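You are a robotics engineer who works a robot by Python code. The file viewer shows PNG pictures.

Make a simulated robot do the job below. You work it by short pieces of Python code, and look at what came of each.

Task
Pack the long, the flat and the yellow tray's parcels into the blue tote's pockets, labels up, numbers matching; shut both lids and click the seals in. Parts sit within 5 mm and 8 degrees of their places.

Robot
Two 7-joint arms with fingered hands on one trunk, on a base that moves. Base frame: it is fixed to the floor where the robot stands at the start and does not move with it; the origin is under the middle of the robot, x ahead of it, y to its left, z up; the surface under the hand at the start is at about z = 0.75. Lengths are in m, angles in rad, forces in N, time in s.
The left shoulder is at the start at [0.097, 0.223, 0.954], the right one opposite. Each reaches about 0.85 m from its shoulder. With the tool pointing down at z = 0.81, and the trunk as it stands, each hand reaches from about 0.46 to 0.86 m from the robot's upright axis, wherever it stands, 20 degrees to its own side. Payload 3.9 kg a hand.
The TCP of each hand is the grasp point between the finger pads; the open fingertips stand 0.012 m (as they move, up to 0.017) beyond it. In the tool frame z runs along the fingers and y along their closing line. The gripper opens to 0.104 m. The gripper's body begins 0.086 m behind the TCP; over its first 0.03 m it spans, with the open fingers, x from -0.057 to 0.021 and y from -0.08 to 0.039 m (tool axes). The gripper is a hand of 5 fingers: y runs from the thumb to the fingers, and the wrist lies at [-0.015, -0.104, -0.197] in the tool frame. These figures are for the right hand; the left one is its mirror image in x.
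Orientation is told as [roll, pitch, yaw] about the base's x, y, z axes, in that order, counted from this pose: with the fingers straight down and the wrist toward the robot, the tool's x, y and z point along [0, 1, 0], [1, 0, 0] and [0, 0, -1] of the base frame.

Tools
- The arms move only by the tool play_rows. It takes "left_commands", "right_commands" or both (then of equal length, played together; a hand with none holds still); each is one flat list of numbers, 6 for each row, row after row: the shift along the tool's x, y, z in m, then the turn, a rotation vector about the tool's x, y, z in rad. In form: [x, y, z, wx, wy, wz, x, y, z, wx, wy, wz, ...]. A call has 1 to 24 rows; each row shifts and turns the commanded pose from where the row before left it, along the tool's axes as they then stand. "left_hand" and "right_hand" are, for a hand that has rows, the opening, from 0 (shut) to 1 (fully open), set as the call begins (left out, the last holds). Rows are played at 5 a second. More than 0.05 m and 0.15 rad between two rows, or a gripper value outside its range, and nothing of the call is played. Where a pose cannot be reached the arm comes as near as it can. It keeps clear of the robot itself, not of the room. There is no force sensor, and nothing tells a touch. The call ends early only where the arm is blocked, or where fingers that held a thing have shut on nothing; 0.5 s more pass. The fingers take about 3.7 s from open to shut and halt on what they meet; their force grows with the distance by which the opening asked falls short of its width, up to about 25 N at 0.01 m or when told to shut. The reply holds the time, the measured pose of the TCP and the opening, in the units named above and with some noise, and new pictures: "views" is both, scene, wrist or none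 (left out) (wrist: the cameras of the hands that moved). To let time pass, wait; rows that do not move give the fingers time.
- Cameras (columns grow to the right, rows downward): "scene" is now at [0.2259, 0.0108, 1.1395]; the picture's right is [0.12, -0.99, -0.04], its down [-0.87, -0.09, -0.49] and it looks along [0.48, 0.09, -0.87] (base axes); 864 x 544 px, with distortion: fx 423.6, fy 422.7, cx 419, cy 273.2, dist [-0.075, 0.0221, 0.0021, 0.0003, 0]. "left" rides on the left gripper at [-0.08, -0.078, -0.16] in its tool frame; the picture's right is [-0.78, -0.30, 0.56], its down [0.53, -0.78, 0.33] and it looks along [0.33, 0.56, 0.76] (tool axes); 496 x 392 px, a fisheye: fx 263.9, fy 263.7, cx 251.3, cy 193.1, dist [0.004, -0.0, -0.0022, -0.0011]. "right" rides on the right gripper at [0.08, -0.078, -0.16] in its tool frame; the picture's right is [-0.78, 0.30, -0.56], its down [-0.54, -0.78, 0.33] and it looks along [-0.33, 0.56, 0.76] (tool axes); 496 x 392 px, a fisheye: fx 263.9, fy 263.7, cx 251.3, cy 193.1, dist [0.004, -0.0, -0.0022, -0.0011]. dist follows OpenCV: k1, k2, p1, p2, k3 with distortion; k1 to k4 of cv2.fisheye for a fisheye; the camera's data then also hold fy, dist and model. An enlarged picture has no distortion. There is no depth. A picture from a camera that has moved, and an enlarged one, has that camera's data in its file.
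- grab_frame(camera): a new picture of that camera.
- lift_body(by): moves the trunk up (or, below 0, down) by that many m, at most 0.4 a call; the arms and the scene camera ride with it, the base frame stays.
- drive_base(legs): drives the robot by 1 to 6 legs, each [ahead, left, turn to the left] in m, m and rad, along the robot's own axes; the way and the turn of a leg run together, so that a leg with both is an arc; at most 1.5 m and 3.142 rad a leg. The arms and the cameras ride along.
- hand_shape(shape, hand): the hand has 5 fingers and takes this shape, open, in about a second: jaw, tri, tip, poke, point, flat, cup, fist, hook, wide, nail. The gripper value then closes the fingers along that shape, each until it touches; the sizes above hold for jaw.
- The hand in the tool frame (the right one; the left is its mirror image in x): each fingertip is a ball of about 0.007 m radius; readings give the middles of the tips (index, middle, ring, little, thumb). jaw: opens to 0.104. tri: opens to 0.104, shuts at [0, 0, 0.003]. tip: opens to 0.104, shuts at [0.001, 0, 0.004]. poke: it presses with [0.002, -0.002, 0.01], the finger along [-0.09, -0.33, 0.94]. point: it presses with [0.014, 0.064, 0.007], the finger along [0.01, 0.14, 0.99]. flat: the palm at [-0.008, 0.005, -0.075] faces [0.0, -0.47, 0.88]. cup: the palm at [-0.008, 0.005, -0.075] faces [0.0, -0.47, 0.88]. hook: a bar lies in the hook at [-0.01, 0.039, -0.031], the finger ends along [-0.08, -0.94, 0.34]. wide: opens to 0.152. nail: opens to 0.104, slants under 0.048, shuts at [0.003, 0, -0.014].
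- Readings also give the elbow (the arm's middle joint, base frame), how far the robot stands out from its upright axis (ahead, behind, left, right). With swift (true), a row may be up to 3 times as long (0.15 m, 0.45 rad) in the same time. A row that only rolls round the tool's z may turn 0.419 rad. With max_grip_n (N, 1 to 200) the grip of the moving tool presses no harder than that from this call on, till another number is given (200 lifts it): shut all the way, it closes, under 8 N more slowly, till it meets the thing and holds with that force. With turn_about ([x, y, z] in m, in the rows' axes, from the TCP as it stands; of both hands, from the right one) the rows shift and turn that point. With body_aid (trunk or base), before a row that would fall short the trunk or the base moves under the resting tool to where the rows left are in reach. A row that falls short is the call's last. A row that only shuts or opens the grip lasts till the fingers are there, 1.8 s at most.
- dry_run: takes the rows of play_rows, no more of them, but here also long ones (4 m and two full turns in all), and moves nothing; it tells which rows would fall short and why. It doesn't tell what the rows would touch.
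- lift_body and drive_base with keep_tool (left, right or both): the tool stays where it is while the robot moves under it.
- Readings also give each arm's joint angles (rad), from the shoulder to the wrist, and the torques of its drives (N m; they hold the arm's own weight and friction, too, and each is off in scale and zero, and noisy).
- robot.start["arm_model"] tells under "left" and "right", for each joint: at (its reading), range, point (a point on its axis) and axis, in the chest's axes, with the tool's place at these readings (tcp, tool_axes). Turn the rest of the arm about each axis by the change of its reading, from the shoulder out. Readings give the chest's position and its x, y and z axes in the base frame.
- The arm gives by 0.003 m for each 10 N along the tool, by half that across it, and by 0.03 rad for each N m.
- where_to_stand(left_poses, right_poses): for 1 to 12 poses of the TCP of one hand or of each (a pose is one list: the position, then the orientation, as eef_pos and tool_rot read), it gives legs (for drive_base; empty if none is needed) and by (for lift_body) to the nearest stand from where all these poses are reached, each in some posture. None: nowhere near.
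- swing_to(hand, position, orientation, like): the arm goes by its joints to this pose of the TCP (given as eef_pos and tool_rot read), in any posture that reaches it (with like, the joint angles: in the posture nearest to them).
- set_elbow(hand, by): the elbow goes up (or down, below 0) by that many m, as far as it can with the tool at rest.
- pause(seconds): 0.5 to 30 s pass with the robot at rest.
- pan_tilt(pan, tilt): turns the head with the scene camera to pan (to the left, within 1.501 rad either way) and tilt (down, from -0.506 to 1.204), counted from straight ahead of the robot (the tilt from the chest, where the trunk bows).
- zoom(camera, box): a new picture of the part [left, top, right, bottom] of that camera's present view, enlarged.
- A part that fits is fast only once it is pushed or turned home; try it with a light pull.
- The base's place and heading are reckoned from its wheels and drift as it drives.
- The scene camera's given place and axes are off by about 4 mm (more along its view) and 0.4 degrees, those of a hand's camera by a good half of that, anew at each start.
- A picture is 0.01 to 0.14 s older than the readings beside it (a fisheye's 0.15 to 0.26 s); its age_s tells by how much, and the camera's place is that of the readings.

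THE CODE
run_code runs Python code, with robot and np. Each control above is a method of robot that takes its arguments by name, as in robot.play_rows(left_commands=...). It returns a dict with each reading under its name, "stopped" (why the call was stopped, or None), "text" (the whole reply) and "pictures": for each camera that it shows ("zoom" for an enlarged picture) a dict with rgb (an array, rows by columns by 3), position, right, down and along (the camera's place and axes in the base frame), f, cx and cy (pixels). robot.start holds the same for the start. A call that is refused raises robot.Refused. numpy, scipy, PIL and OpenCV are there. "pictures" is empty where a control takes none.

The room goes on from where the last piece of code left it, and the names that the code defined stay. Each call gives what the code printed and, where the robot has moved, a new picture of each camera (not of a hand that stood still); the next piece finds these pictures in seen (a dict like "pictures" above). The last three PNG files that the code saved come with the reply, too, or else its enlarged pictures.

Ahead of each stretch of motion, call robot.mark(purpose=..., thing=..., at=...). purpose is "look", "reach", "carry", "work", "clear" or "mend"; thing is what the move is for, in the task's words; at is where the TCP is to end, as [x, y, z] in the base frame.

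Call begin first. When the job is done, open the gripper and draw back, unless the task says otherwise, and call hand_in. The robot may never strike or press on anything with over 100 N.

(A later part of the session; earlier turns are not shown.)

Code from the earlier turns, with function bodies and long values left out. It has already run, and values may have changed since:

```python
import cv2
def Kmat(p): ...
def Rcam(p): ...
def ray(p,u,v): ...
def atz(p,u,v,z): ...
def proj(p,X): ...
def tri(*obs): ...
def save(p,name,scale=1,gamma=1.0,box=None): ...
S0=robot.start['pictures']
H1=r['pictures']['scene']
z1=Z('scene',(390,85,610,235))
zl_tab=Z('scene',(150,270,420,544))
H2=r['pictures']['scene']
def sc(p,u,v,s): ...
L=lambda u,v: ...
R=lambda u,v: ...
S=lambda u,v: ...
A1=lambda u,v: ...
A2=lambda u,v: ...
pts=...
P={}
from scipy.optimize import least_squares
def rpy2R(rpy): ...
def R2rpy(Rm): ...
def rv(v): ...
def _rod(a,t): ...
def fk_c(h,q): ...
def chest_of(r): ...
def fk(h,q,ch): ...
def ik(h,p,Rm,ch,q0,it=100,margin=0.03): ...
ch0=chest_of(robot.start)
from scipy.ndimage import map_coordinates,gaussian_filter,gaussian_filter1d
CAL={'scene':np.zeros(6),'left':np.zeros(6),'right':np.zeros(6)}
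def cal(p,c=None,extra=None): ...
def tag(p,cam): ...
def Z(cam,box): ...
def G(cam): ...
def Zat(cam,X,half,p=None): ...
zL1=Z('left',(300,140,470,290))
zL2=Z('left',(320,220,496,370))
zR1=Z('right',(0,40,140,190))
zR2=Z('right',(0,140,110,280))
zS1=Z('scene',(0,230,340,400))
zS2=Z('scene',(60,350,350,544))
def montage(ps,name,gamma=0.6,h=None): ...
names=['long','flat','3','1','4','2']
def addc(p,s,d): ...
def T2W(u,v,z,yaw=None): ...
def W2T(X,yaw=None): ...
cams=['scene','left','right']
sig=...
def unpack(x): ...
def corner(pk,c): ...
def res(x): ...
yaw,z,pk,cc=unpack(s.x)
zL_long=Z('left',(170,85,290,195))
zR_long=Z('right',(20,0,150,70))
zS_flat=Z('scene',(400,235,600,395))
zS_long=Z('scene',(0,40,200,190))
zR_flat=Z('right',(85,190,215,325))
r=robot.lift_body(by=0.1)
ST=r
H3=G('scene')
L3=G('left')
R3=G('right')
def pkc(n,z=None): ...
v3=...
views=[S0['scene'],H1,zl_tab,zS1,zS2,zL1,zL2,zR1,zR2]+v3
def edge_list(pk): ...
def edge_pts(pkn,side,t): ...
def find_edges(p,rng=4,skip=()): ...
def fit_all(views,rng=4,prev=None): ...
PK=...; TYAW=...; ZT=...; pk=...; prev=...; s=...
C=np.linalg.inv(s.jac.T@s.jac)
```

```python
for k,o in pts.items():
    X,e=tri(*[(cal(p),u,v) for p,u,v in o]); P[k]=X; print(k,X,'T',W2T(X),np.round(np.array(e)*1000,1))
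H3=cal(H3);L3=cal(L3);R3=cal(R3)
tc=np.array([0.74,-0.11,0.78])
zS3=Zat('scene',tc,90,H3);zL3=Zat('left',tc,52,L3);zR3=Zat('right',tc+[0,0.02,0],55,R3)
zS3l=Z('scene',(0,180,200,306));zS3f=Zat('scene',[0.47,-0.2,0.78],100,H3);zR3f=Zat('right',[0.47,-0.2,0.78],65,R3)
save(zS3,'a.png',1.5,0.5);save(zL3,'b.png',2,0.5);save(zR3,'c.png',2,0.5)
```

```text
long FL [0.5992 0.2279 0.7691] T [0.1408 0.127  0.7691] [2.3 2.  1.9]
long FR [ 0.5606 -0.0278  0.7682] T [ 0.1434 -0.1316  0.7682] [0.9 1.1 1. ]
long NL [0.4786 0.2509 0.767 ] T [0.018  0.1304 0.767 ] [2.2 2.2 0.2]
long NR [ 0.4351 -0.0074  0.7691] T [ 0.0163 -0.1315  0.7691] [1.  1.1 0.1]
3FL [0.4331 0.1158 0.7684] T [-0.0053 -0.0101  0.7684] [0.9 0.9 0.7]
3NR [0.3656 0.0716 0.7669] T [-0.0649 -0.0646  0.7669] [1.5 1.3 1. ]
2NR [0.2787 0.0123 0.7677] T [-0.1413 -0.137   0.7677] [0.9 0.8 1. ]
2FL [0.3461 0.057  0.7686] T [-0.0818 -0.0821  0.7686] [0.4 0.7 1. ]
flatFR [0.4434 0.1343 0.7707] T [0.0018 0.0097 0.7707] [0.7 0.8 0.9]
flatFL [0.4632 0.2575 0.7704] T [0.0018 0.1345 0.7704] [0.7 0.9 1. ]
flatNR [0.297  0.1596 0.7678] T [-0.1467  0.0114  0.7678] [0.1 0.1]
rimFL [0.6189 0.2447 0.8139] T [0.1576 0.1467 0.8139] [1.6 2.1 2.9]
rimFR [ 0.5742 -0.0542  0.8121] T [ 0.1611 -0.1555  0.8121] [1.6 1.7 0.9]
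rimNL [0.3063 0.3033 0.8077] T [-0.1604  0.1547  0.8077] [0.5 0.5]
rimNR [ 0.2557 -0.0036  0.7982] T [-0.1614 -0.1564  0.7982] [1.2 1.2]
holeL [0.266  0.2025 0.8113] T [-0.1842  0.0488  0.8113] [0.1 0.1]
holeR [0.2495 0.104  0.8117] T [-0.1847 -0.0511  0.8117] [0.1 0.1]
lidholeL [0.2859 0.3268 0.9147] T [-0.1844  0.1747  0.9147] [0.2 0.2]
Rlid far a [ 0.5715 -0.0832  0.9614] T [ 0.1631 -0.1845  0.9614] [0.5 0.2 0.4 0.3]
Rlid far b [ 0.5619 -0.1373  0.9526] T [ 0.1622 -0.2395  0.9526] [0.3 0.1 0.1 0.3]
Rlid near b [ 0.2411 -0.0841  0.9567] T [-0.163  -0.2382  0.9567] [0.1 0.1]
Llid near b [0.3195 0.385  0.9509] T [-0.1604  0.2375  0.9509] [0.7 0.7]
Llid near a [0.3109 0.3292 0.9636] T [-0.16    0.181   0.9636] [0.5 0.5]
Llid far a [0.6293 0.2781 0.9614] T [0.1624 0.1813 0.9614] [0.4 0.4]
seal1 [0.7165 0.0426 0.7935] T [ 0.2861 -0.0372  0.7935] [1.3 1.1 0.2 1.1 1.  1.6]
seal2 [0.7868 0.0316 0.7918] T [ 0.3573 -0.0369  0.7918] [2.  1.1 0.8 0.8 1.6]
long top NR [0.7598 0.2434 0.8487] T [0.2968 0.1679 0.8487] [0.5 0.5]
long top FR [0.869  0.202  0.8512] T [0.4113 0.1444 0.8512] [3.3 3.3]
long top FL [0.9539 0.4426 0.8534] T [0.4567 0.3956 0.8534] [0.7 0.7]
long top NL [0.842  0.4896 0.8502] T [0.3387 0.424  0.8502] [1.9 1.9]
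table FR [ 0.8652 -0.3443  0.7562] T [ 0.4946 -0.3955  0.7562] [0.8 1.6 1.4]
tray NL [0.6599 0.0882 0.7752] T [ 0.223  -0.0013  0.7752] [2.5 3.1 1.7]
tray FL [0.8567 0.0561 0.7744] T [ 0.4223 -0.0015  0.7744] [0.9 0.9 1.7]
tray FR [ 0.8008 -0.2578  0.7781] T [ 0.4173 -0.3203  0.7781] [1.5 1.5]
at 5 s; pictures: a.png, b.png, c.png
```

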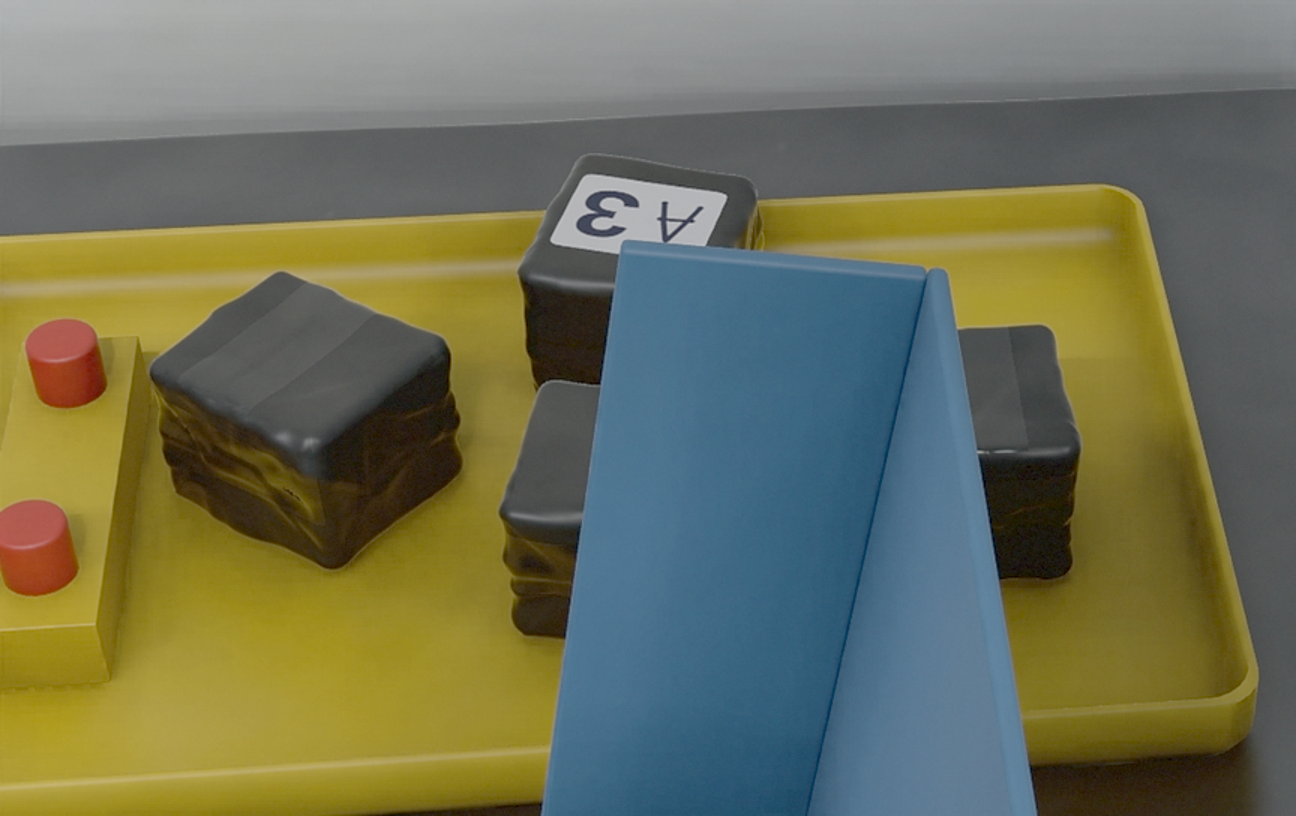

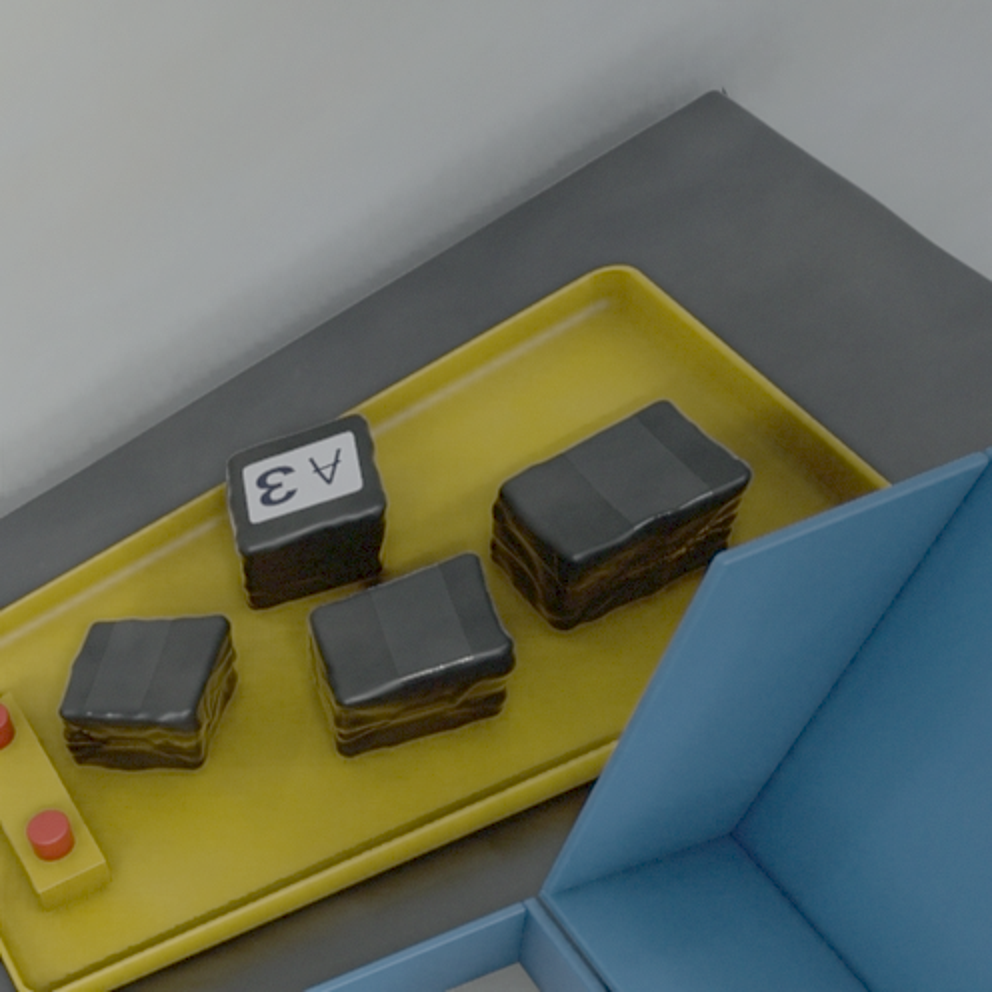

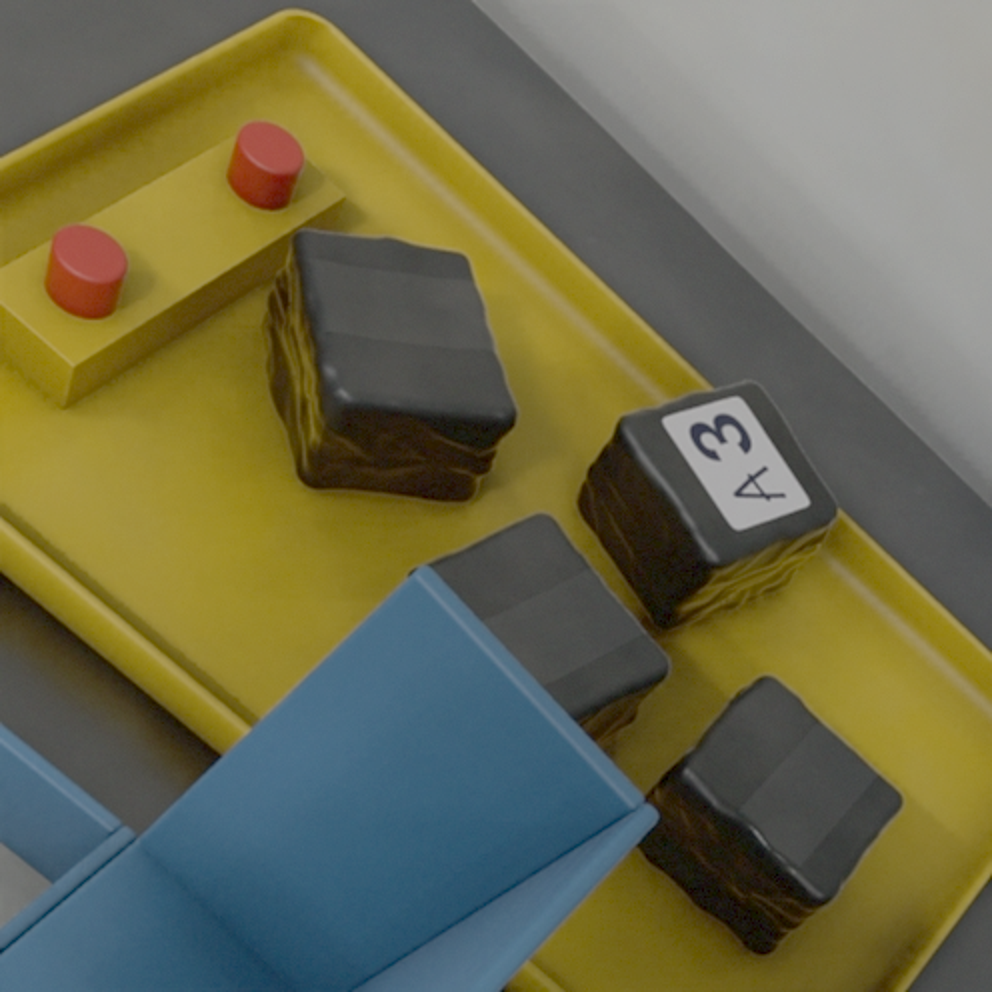

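```python
SG={'FL':(1,1),'FR':(1,-1),'NL':(-1,1),'NR':(-1,-1)}
def boxpt(b,c,top=True,inset=0.0):
    x,y,yaw,a,w,z0,z1=b;su,sv=SG[c];du=su*(a/2-inset);dv=sv*(w/2-inset)
    return np.array([x+np.cos(yaw)*du-np.sin(yaw)*dv,y+np.sin(yaw)*du+np.cos(yaw)*dv,z1-inset if top else z0+inset])
def fitbox(obs,b0,inset=0.0008,pri=None):
    O=[(cal(p),k,(u+0.5)/s-0.5,(v+0.5)/s-0.5) for p,s,d in obs for k,(u,v) in d.items()]
    def res(b):
        r=[]
        for p,k,u,v in O:
            X=boxpt(b,k[:2],len(k)==2,inset);o,d=ray(p,u,v);r+=list(np.cross(X-o,d)*1000)
        for i,(m,sg) in (pri or {}).items():r.append((b[i]-m)/sg)
        return np.array(r)
    s=least_squares(res,b0,x_scale=0.01);return s.x,np.sqrt(np.mean(s.fun**2)*3)
BX={}
BX['B']=fitbox([(zS3,1.5,{'FL':(150,371),'FR':(281,270),'NR':(450,343),'NL':(303,445),'FLb':(176,488),'NLb':(335,570),'NRb':(462,467)}),
 (zL3,2,{'FR':(95,622),'NR':(229,616),'NL':(190,722),'FL':(60,713),'FLb':(76,762),'NLb':(200,769),'NRb':(238,680)}),
 (zR3,2,{'FL':(296,231),'FR':(468,254),'NR':(517,421),'NL':(338,400),'FLb':(262,328),'NLb':(303,486),'NRb':(470,501)})],[0.75,-0.02,0.6,.05,.05,.755,.79])
BX['3']=fitbox([(zS3,1.5,{'FL':(584,153),'FR':(755,179),'NL':(519,272)}),(zL3,2,{'FL':(226,455),'FR':(365,413),'NR':(386,507),'NL':(241,552),'NLb':(252,609),'NRb':(381,570)}),
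 (zR3,2,{'NL':(621,416),'FL':(756,380),'FR':(838,513),'NR':(714,565),'NLb':(579,507),'NRb':(663,630)})],[0.79,-0.11,-0.4,.05,.05,.755,.79])
BX['C']=fitbox([(zS3,1.5,{'FL':(544,380),'NL':(500,513),'NLb':(516,634)}),(zL3,2,{'FL':(309,610),'FR':(477,553),'NR':(514,650),'NL':(340,703),'NLb':(342,757),'NRb':(503,708)}),(zR3,2,{'FL':(547,513),'FR':(670,665)})],[0.69,-0.1,-0.3,.05,.05,.755,.79])
BX['D']=fitbox([(zS3,1.5,{'FR':(1051,324),'NR':(1081,452),'NRb':(1070,577)}),(zL3,2,{'FL':(499,487),'FR':(668,399),'NR':(752,472),'NL':(574,560),'NLb':(563,630),'FLb':(491,553)}),(zR3,2,{'FL':(768,675),'FR':(903,801),'NR':(820,901),'NL':(683,768),'NRb':(765,954)})],[0.72,-0.2,-0.2,.05,.05,.755,.79])
BX['long']=fitbox([(z1,1,{'NR':(510,330),'FR':(686,207),'FL':(283,107),'NL':(107,193),'FRb':(660,395),'NRb':(502,515)}),(zL_long,2,{'FR':(714,190),'FL':(111,499),'NR':(738,541),'FRb':(862,400)}),
 (zR_long,2,{'NL':(313,107),'FL':(610,237),'FR':(888,594),'NR':(693,566),'NLb':(430,385),'FRb':(870,722)}),(zS_long,1,{'FR':(459,95),'NR':(270,275),'FRb':(553,322),'NRb':(416,497)})],[0.85,0.34,-0.35,.12,.25,.75,.85],inset=0.0015)
BX['flat']=fitbox([(zS_flat,1,{'FR':(418,53),'NR':(526,443),'NRb':(508,490)}),(zR_flat,2,{'FR':(931,286),'NR':(580,803)})],[0.47,-0.18,-0.2,.14,.12,.75,.78],inset=0.0012,pri={4:(0.117,0.001),5:(0.75,0.002)})
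for k,(b,e) in BX.items():print(k,b,'T',W2T([b[0],b[1],0])[:2],'yawT %.1f'%np.degrees(b[2]-TYAW),'err %.1f'%e)
BX={k:v[0] for k,v in BX.items()}
def drawbox(p,b,img=None,s=1,col=(255,0,0)):
    p=cal(p)
    if img is None: img=cv2.resize((255*(p['rgb']/255.)**0.5).astype(np.uint8),None,fx=s,fy=s,interpolation=cv2.INTER_CUBIC)
    o=['FL','FR','NR','NL']
    segs=[(boxpt(b,o[i],t),boxpt(b,o[(i+1)%4],t)) for i in range(4) for t in(True,False)]+[(boxpt(b,c,True),boxpt(b,c,False)) for c in o]
    for a,c in segs:
        q=(proj(p,np.linspace(a,c,8))+0.5)*s-0.5;cv2.polylines(img,[np.round(q*16).astype(np.int32)],False,col,1,cv2.LINE_AA,4)
    return img
save(drawbox(zR3f,BX['flat'],s=2),'a.png');save(drawbox(zS3f,BX['flat'],s=1.5),'b.png');save(drawbox(zS3l,BX['long'],s=1.5),'c.png')
```

```text
B [ 0.7627 -0.0249  0.7164  0.0556  0.0502  0.7544  0.7973] T [ 0.3425 -0.0965] yawT 50.2 err 1.2
3 [ 0.7961 -0.1183 -0.4771  0.0548  0.0509  0.7541  0.7969] T [ 0.3904 -0.1833] yawT -18.2 err 1.3
C [ 0.7057 -0.0994 -0.3795  0.0506  0.0564  0.7551  0.7966] T [ 0.2981 -0.1791] yawT -12.6 err 0.8
D [ 0.7102 -0.1815 -0.1609  0.0497  0.0564  0.7526  0.7958] T [ 0.3157 -0.2595] yawT -0.0 err 1.2
long [ 0.8573  0.3452 -0.3393  0.1246  0.2597  0.753   0.8524] T [0.3768 0.284 ] yawT -10.3 err 3.6
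flat [ 0.438  -0.1608 -0.166   0.147   0.117   0.7522  0.7851] T [ 0.0436 -0.2824] yawT -0.3 err 1.3
at 5 s; pictures: a.png, b.png, c.png
```

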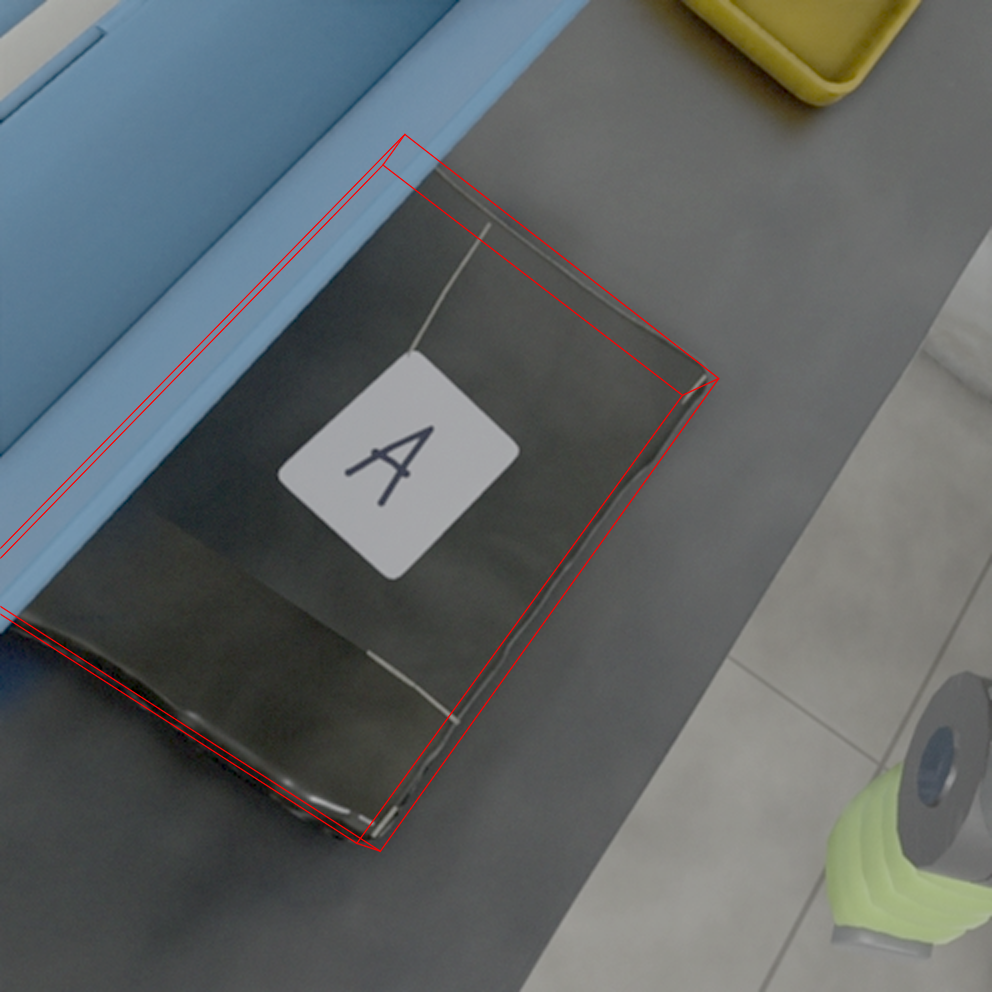

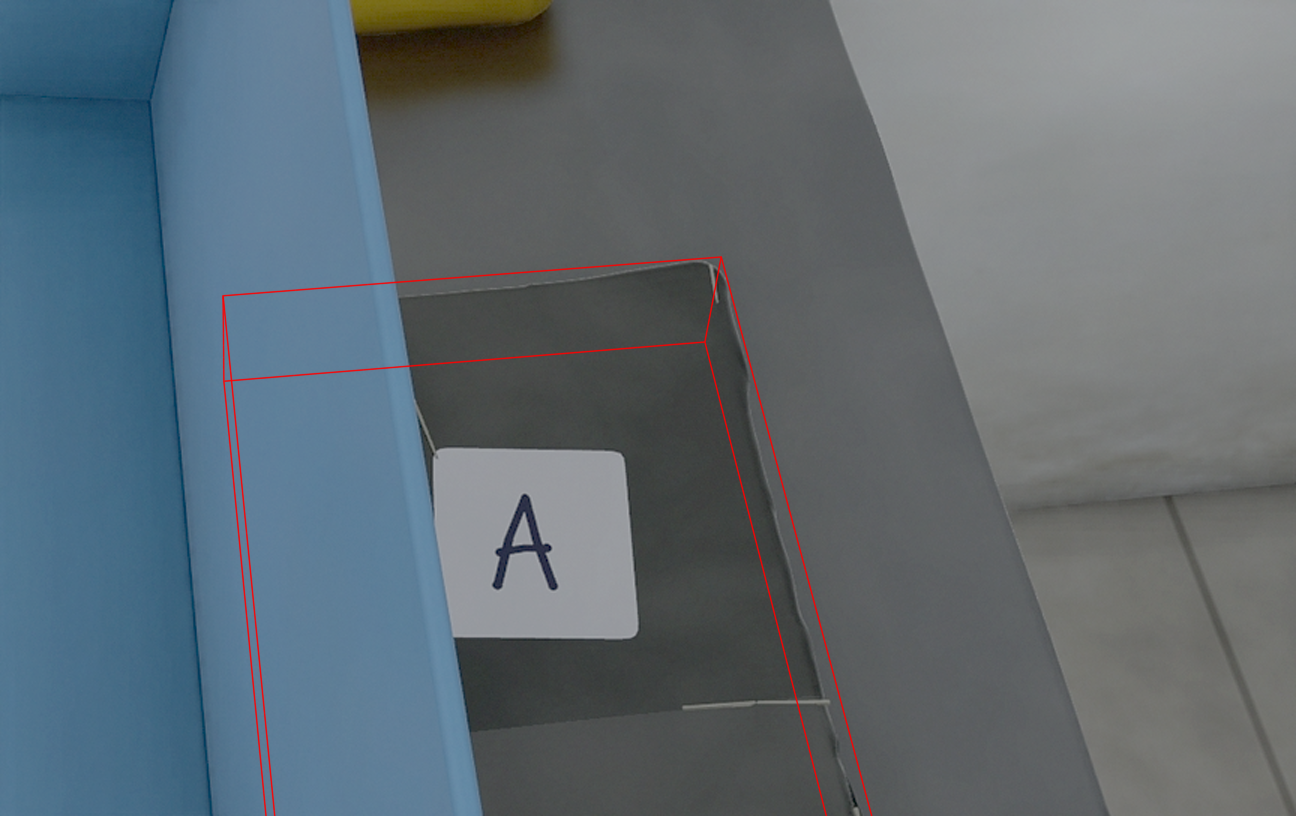

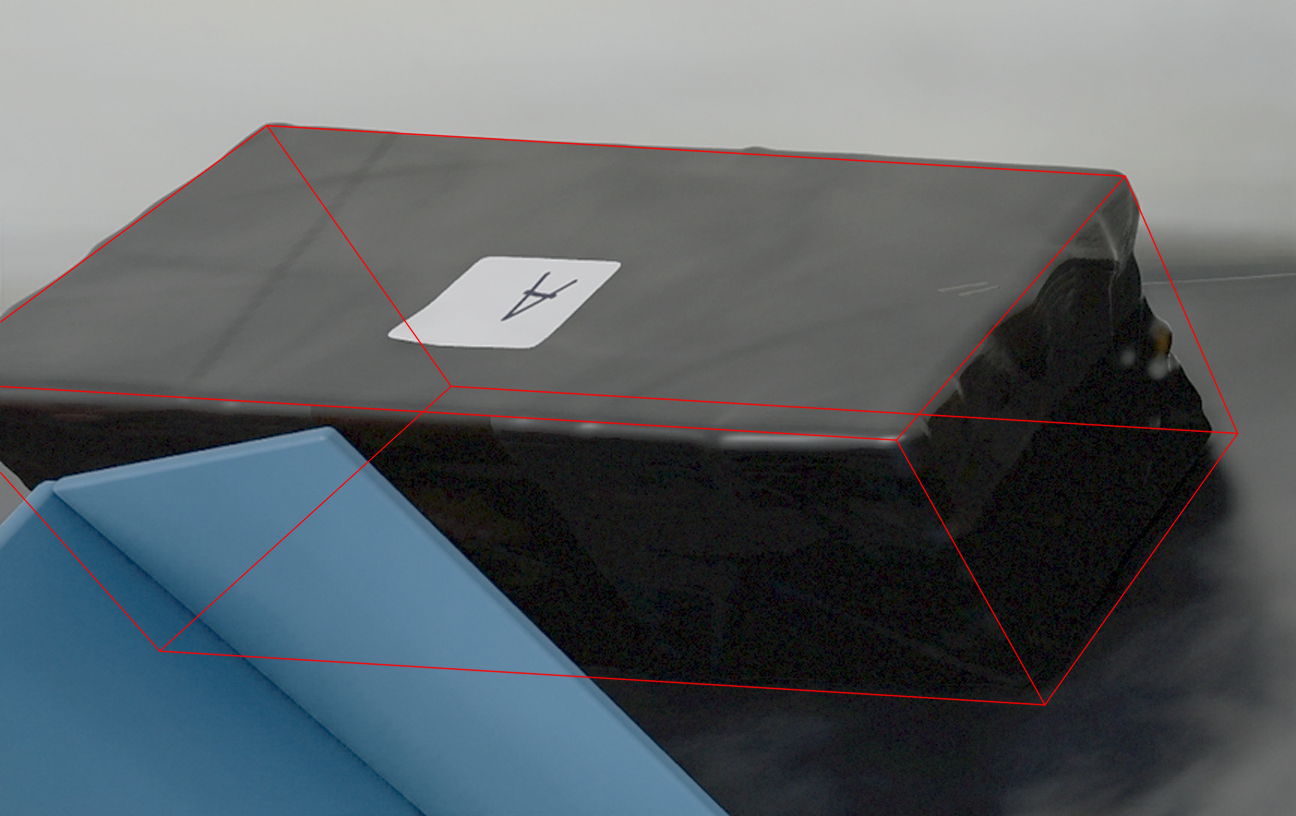

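```python
zh1=Z('scene',(400,10,700,245));zh2=Z('right',(190,125,400,345));zb=Z('left',(300,250,496,392))
save(zh1,'a.png',1.5,0.5);save(zh2,'b.png',2,0.5)
zb1=Z('left',(200,60,496,392));zb2=Z('right',(0,60,300,392));montage([zb1,zb2],'c.png',0.5,h=900)
```

```text
at 5 s; pictures: a.png, b.png, c.png
```

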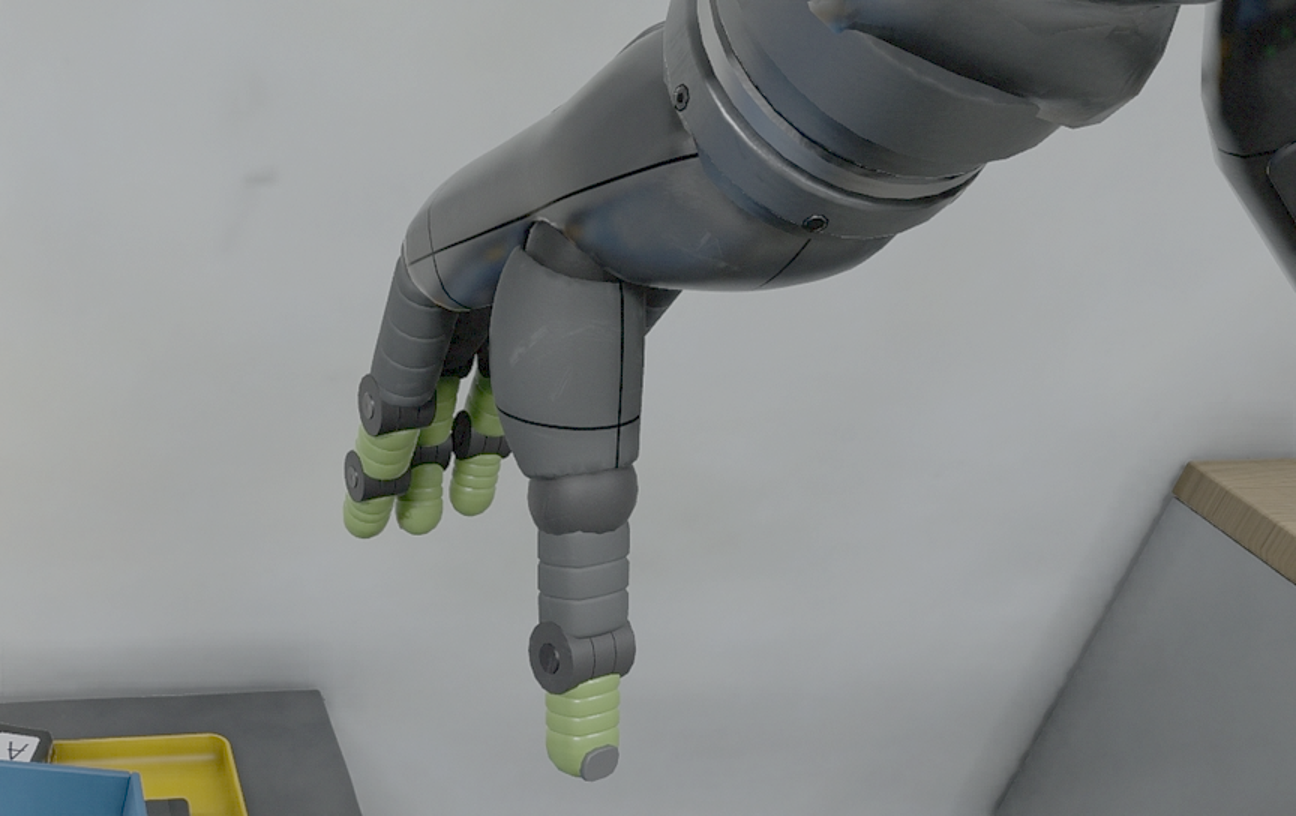

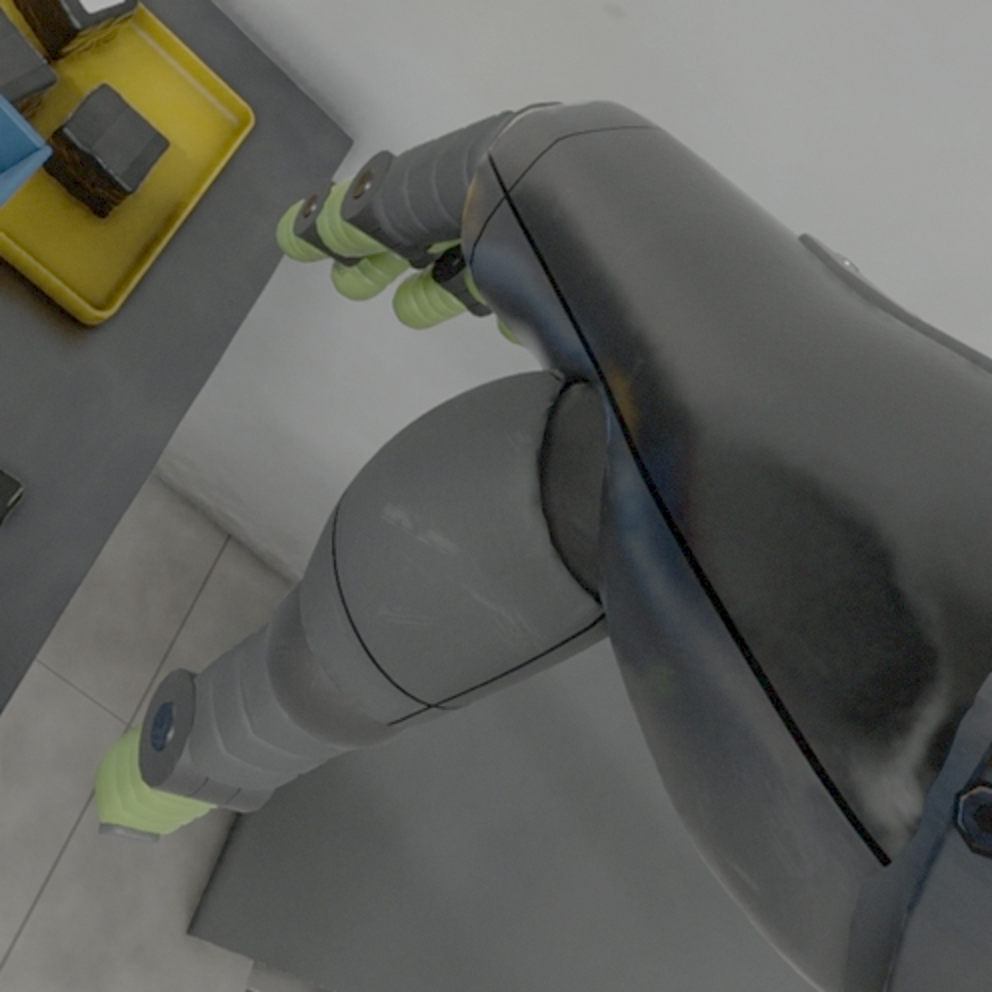

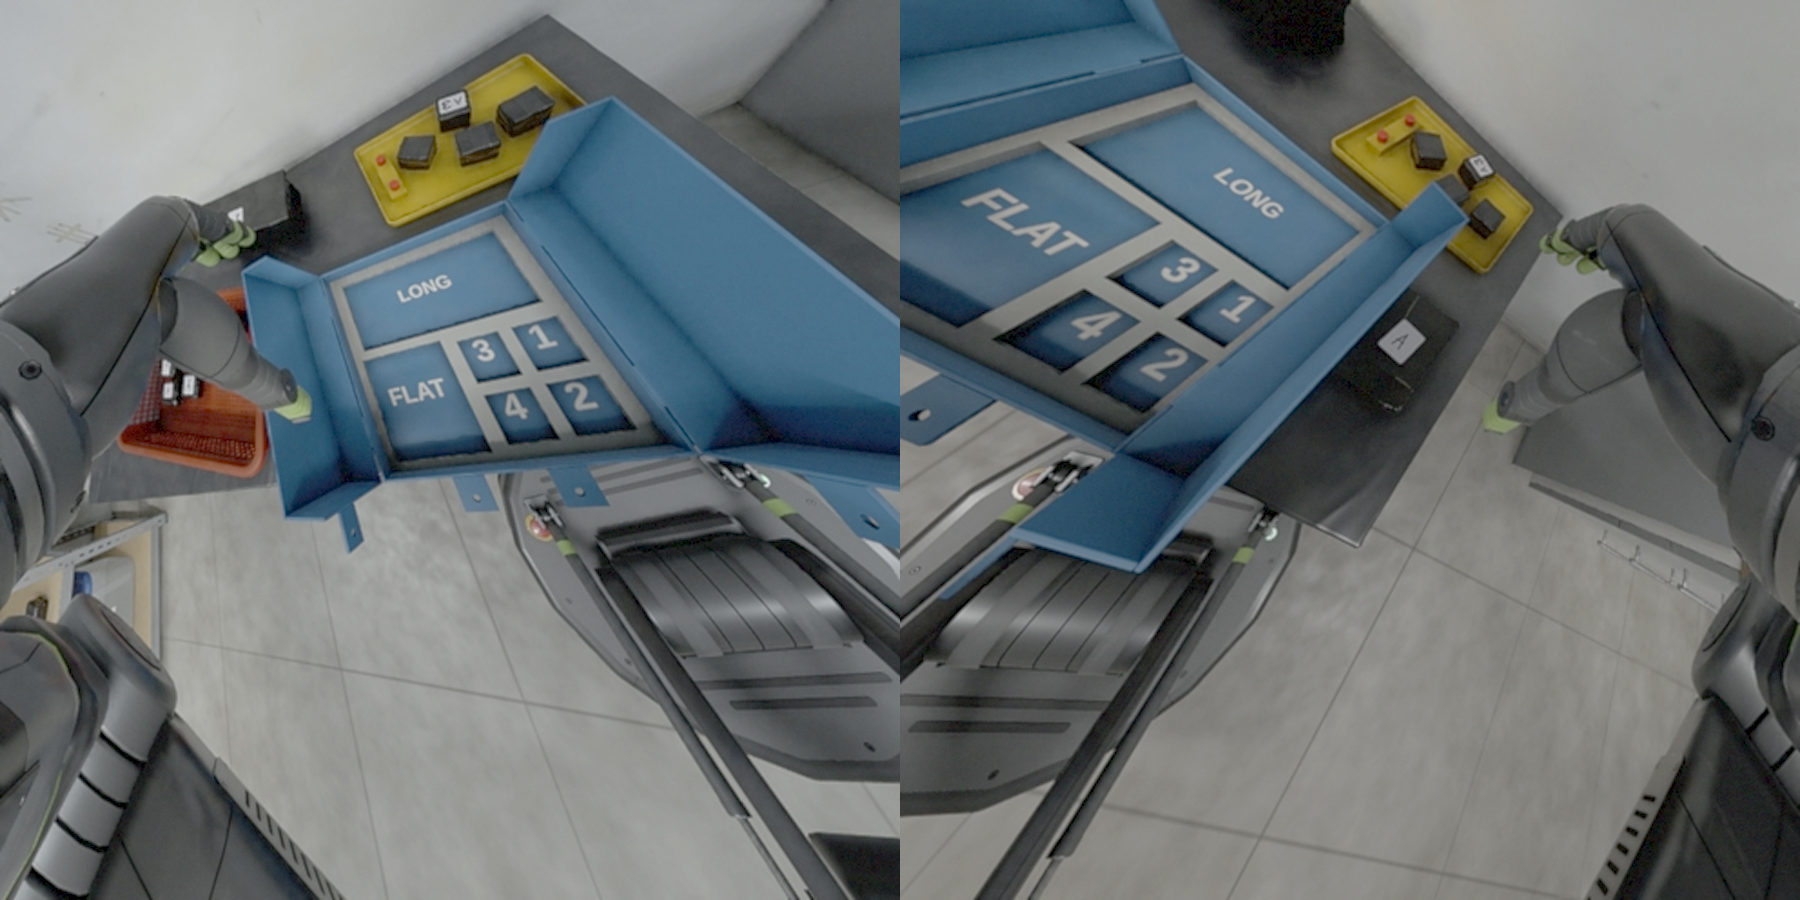

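```python
def pose(h,r=None):
    r=r or ST;return np.array(r[h+'_eef_pos']),rpy2R(r[h+'_tool_rot'])
p,Rm=pose('right')
for k,a,b in [('iPIP',(368,404),(363,186)),('iDIP',(353,475),(309,207)),('tIP',(550,657),(163,726)),('itip',(366,515),(304,234)),('mtip',(419,511),(358,272)),('rtip',(472,493),(420,301)),('ttip',(582,742),(143,787)),('tnail',(600,762),(128,832)),('t cross',(619,426),(432,707)),('tMCP',(583,495),(330,665)),('knuckle cross',(433,252),(507,194)),('line end',(697,155),(888,863)),('screw',(682,97),(985,818))]:
    X,e=tri(sc(zh1,*a,1.5),sc(zh2,*b,2));print(k,(X-p)@Rm,np.round(np.array(e)*1000,1), 'mm/px scene %.3f'%(1000*((X-zh1['position'])@zh1['along'])/zh1['f']/1.5))
print(H3['position'])
# base and torso features
for k,a,b in [('estop L',(540,530),(1030-900,487)),('strut L green',(567,548),(1018-900,513)),('strut R green',(780,508),(1245-900,552))]:
    print(k,tri(sc(zb1,*a,900/496),sc(zb2,*b,900/496)))
print('table NR corner',W2T(atz(*sc(zb2,1357-900,545,900/496),0.75)),W2T(atz(*sc(cal(H2),938,777,1.5),0.75)),'FR',W2T(atz(*sc(cal(H2),711,147,1.5),0.75)))
print('table left',W2T(atz(*sc(cal(H1),134,372,1.5),0.75)),W2T(atz(*sc(cal(H1),477,182,1.5),0.75)))
print('wall floor',W2T(atz(*sc(cal(H2),830,457,1.5),0.0)),W2T(atz(*sc(cal(H2),900,452,1.5),0.0)),'cabinet',W2T(atz(*sc(cal(H2),983,650,1.5),0.0)))
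print('leg',W2T(atz(cal(zl_tab),385,300,0.0)))
```

```text
iPIP [ 0.0158  0.0429 -0.0348] [0.1 0.1] mm/px scene 0.261
iDIP [ 0.0141  0.0513 -0.011 ] [0.2 0.2] mm/px scene 0.278
tIP [ 0.0091 -0.0546 -0.0175] [0. 0.] mm/px scene 0.222
itip [0.0056 0.0578 0.0052] [0.3 0.3] mm/px scene 0.290
mtip [-0.0121  0.0592  0.0066] [0.3 0.3] mm/px scene 0.295
rtip [-0.0294  0.0608  0.0036] [0.2 0.2] mm/px scene 0.297
ttip [-0.001  -0.0609  0.0029] [0.3 0.3] mm/px scene 0.231
tnail [-0.0019 -0.0677  0.0039] [0. 0.] mm/px scene 0.228
t cross [ 0.0021 -0.0488 -0.0674] [0.3 0.3] mm/px scene 0.201
tMCP [ 0.0049 -0.045  -0.0506] [0.6 0.6] mm/px scene 0.211
knuckle cross [ 0.0194  0.0111 -0.0826] [0.1 0.1] mm/px scene 0.221
line end [ 0.0086 -0.0607 -0.1206] [0.6 0.6] mm/px scene 0.168
screw [ 0.0132 -0.0589 -0.1287] [0.4 0.4] mm/px scene 0.164
[ 0.149  -0.0252  1.2831]
estop L (array([0.0718, 0.1907, 0.2545]), [8.894134277227085e-05, 8.89413427722818e-05])
strut L green (array([0.0522, 0.1623, 0.3005]), [0.0011152903499244769, 0.0011152903499245677])
strut R green (array([ 0.057 , -0.1618,  0.3088]), [0.003328173723987006, 0.003328173723986861])
table NR corner [-0.1595 -0.3983  0.75  ] [-0.1624 -0.4005  0.75  ] FR [ 0.5047 -0.4002  0.75  ]
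table left [-0.1617  0.9523  0.75  ] [0.506  0.9533 0.75  ]
wall floor [ 0.5194 -0.8244  0.    ] [ 0.5214 -0.9983  0.    ] cabinet [ 0.0696 -0.9934  0.    ]
leg [-0.1254  0.9     0.    ]
at 5 s; pictures: none, as the robot has not moved
```

```python
robot.mark(purpose="look",thing="room between the trunk and the blue tote",at=[0.457,0.213,1.179])
r=robot.pan_tilt(pan=0.1,tilt=1.2);ST=r;H4=cal(tag(r['pictures']['scene'],'scene'));print(H4['position'],H4['along'])
for z in (0.75,0.81,0.9,1.0):print(atz(H4,432,543,z))
save(H4,'a.png',1.5,0.6)
```

```text
[0.111  0.0067 1.2453] [ 0.2285  0.0425 -0.9726]
[-0.0658 -0.0153  0.75  ]
[-0.0444 -0.0127  0.81  ]
[-0.0123 -0.0087  0.9   ]
[ 0.0234 -0.0042  1.    ]
at 6 s; pictures: scene, a.png
```

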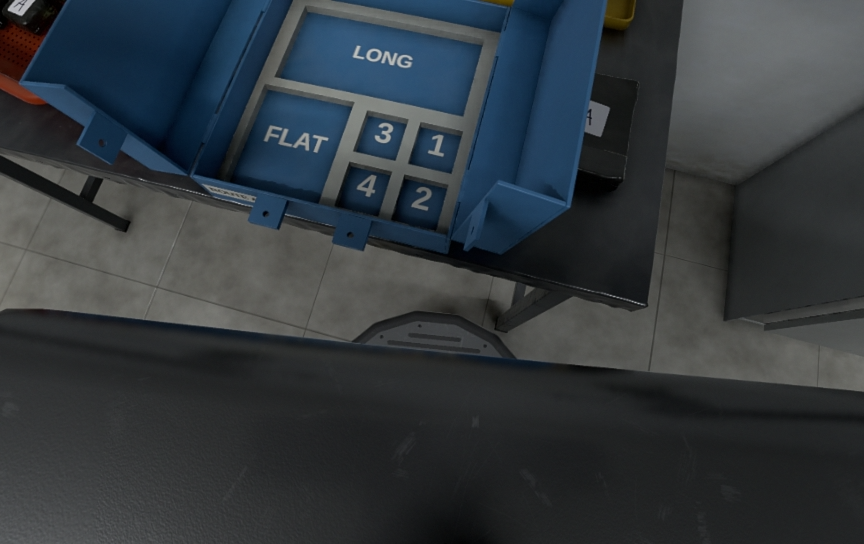

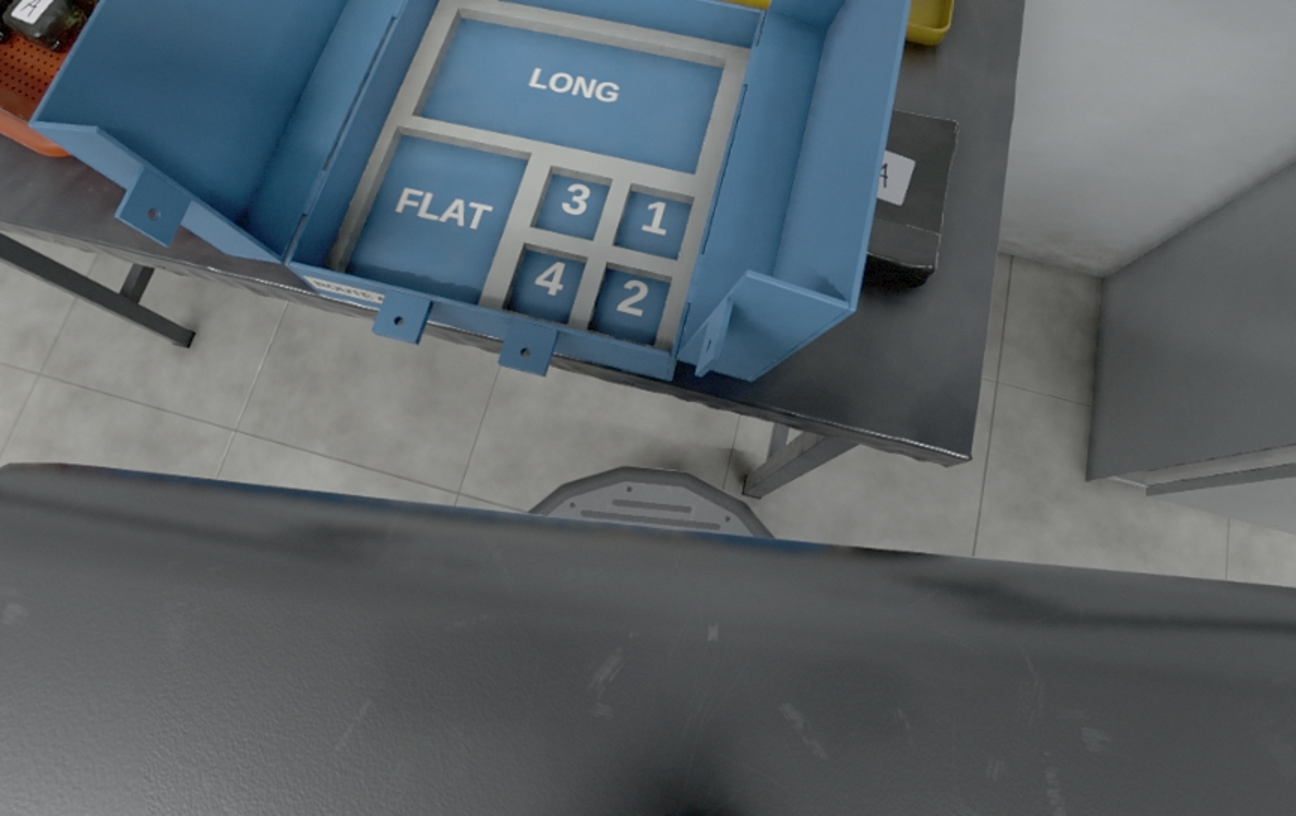

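```python
ch=chest_of(ST)
def overlay_arm(p,h,q,ch,s=1.5,radii=(0.04,0.05)):
    img=cv2.resize((255*(p['rgb']/255.)**0.5).astype(np.uint8),None,fx=s,fy=s,interpolation=cv2.INTER_CUBIC)
    tp,Rm,ps,axs=fk(h,q,ch);w=ps[5];fd=(ps[4]-w)/np.linalg.norm(ps[4]-w);hd=(ps[6]-w)/np.linalg.norm(ps[6]-w)
    for c in [w+fd*t for t in(0,0.06,0.12,0.18,0.24)]+[w+hd*t for t in (0.05,0.09)]:
        d=c-p['position'];D=np.linalg.norm(d);d/=D
        if d@p['along']<0.35:continue
        a=np.cross(d,[0.1,0.2,1]);a/=np.linalg.norm(a);b=np.cross(d,a);th=np.linspace(0,2*np.pi,40)
        for rr,col in zip(radii,[(255,0,0),(0,255,0)]):
            r2=rr*D/np.sqrt(D*D-rr*rr)
            q_=proj(p,c+r2*(np.outer(np.cos(th),a)+np.outer(np.sin(th),b)))*s
            if np.abs(q_).max()<1e4:cv2.polylines(img,[q_.astype(np.int32)],False,col,1)
    return img
save(overlay_arm(H3,'right',ST['right_joint angles'],ch),'a.png')
save(np.hstack([overlay_arm(zb1,'left',ST['left_joint angles'],ch,1.8),overlay_arm(zb2,'right',ST['right_joint angles'],ch,1.8)]),'b.png')
save(overlay_arm(cal(H1),'left',robot.start['left_joint angles'],ch0),'c.png')
tp,Rm,ps,axs=fk('right',ST['right_joint angles'],ch)
print('elbow off upper axis',np.linalg.norm(np.cross(ps[3]-ps[2],axs[2])),'off forearm',np.linalg.norm(np.cross(ps[3]-ps[4],axs[4])),'wrist off forearm',np.linalg.norm(np.cross(ps[5]-ps[4],axs[4])),np.linalg.norm(ps[3]-ps[1]),np.linalg.norm(ps[5]-ps[3]))
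print('leg',W2T(atz(*sc(H4,745,495,1.5),0.0)),W2T(atz(*sc(H4,748,476,1.5),0.0)))
for uv in [(530,512),(560,486),(620,466),(685,470),(742,502),(775,538)]:print(atz(*sc(H4,*uv,1.5),0.22))
r=robot.dry_run(right_commands=[0,0.3,0.25,0,0,0, 0,0.3,0,0,0,0]);print(r['text']);print(r.keys())
```

```text
elbow off upper axis 0.019957136624332447 off forearm 0.020017889474396696 wrist off forearm 2.0899870235956895e-05 0.3281737819466105 0.3030904378533191
leg [-0.133  -0.3325  0.    ] [-0.0951 -0.33    0.    ]
[0.1687 0.1925 0.22  ]
[0.2152 0.1495 0.22  ]
[0.2573 0.0562 0.22  ]
[ 0.2611 -0.0494  0.22  ]
[ 0.2184 -0.1446  0.22  ]
[ 0.1666 -0.2004  0.22  ]
right hand would fall short: row 2 (row 2: the arm is stretched; short by 0.241 m and 0.0 rad; no clear posture reaches the last pose from here; it does with the base 0.3 m ahead and 0.0 to the left; with body_aid the robot looks for a place from which the rows are in reach)
right fingertips at the last pose, as now bent (base frame): [[1.084, -0.185, 0.849], [1.085, -0.202, 0.848], [1.085, -0.219, 0.852], [1.083, -0.234, 0.871], [0.967, -0.191, 0.85]]
dict_keys(['stopped', 'text', 'right hand would fall short', 'right fingertips at the last pose, as now bent (base frame)', 'pictures'])
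at 6 s; pictures: scene, a.png, b.png, c.png
```

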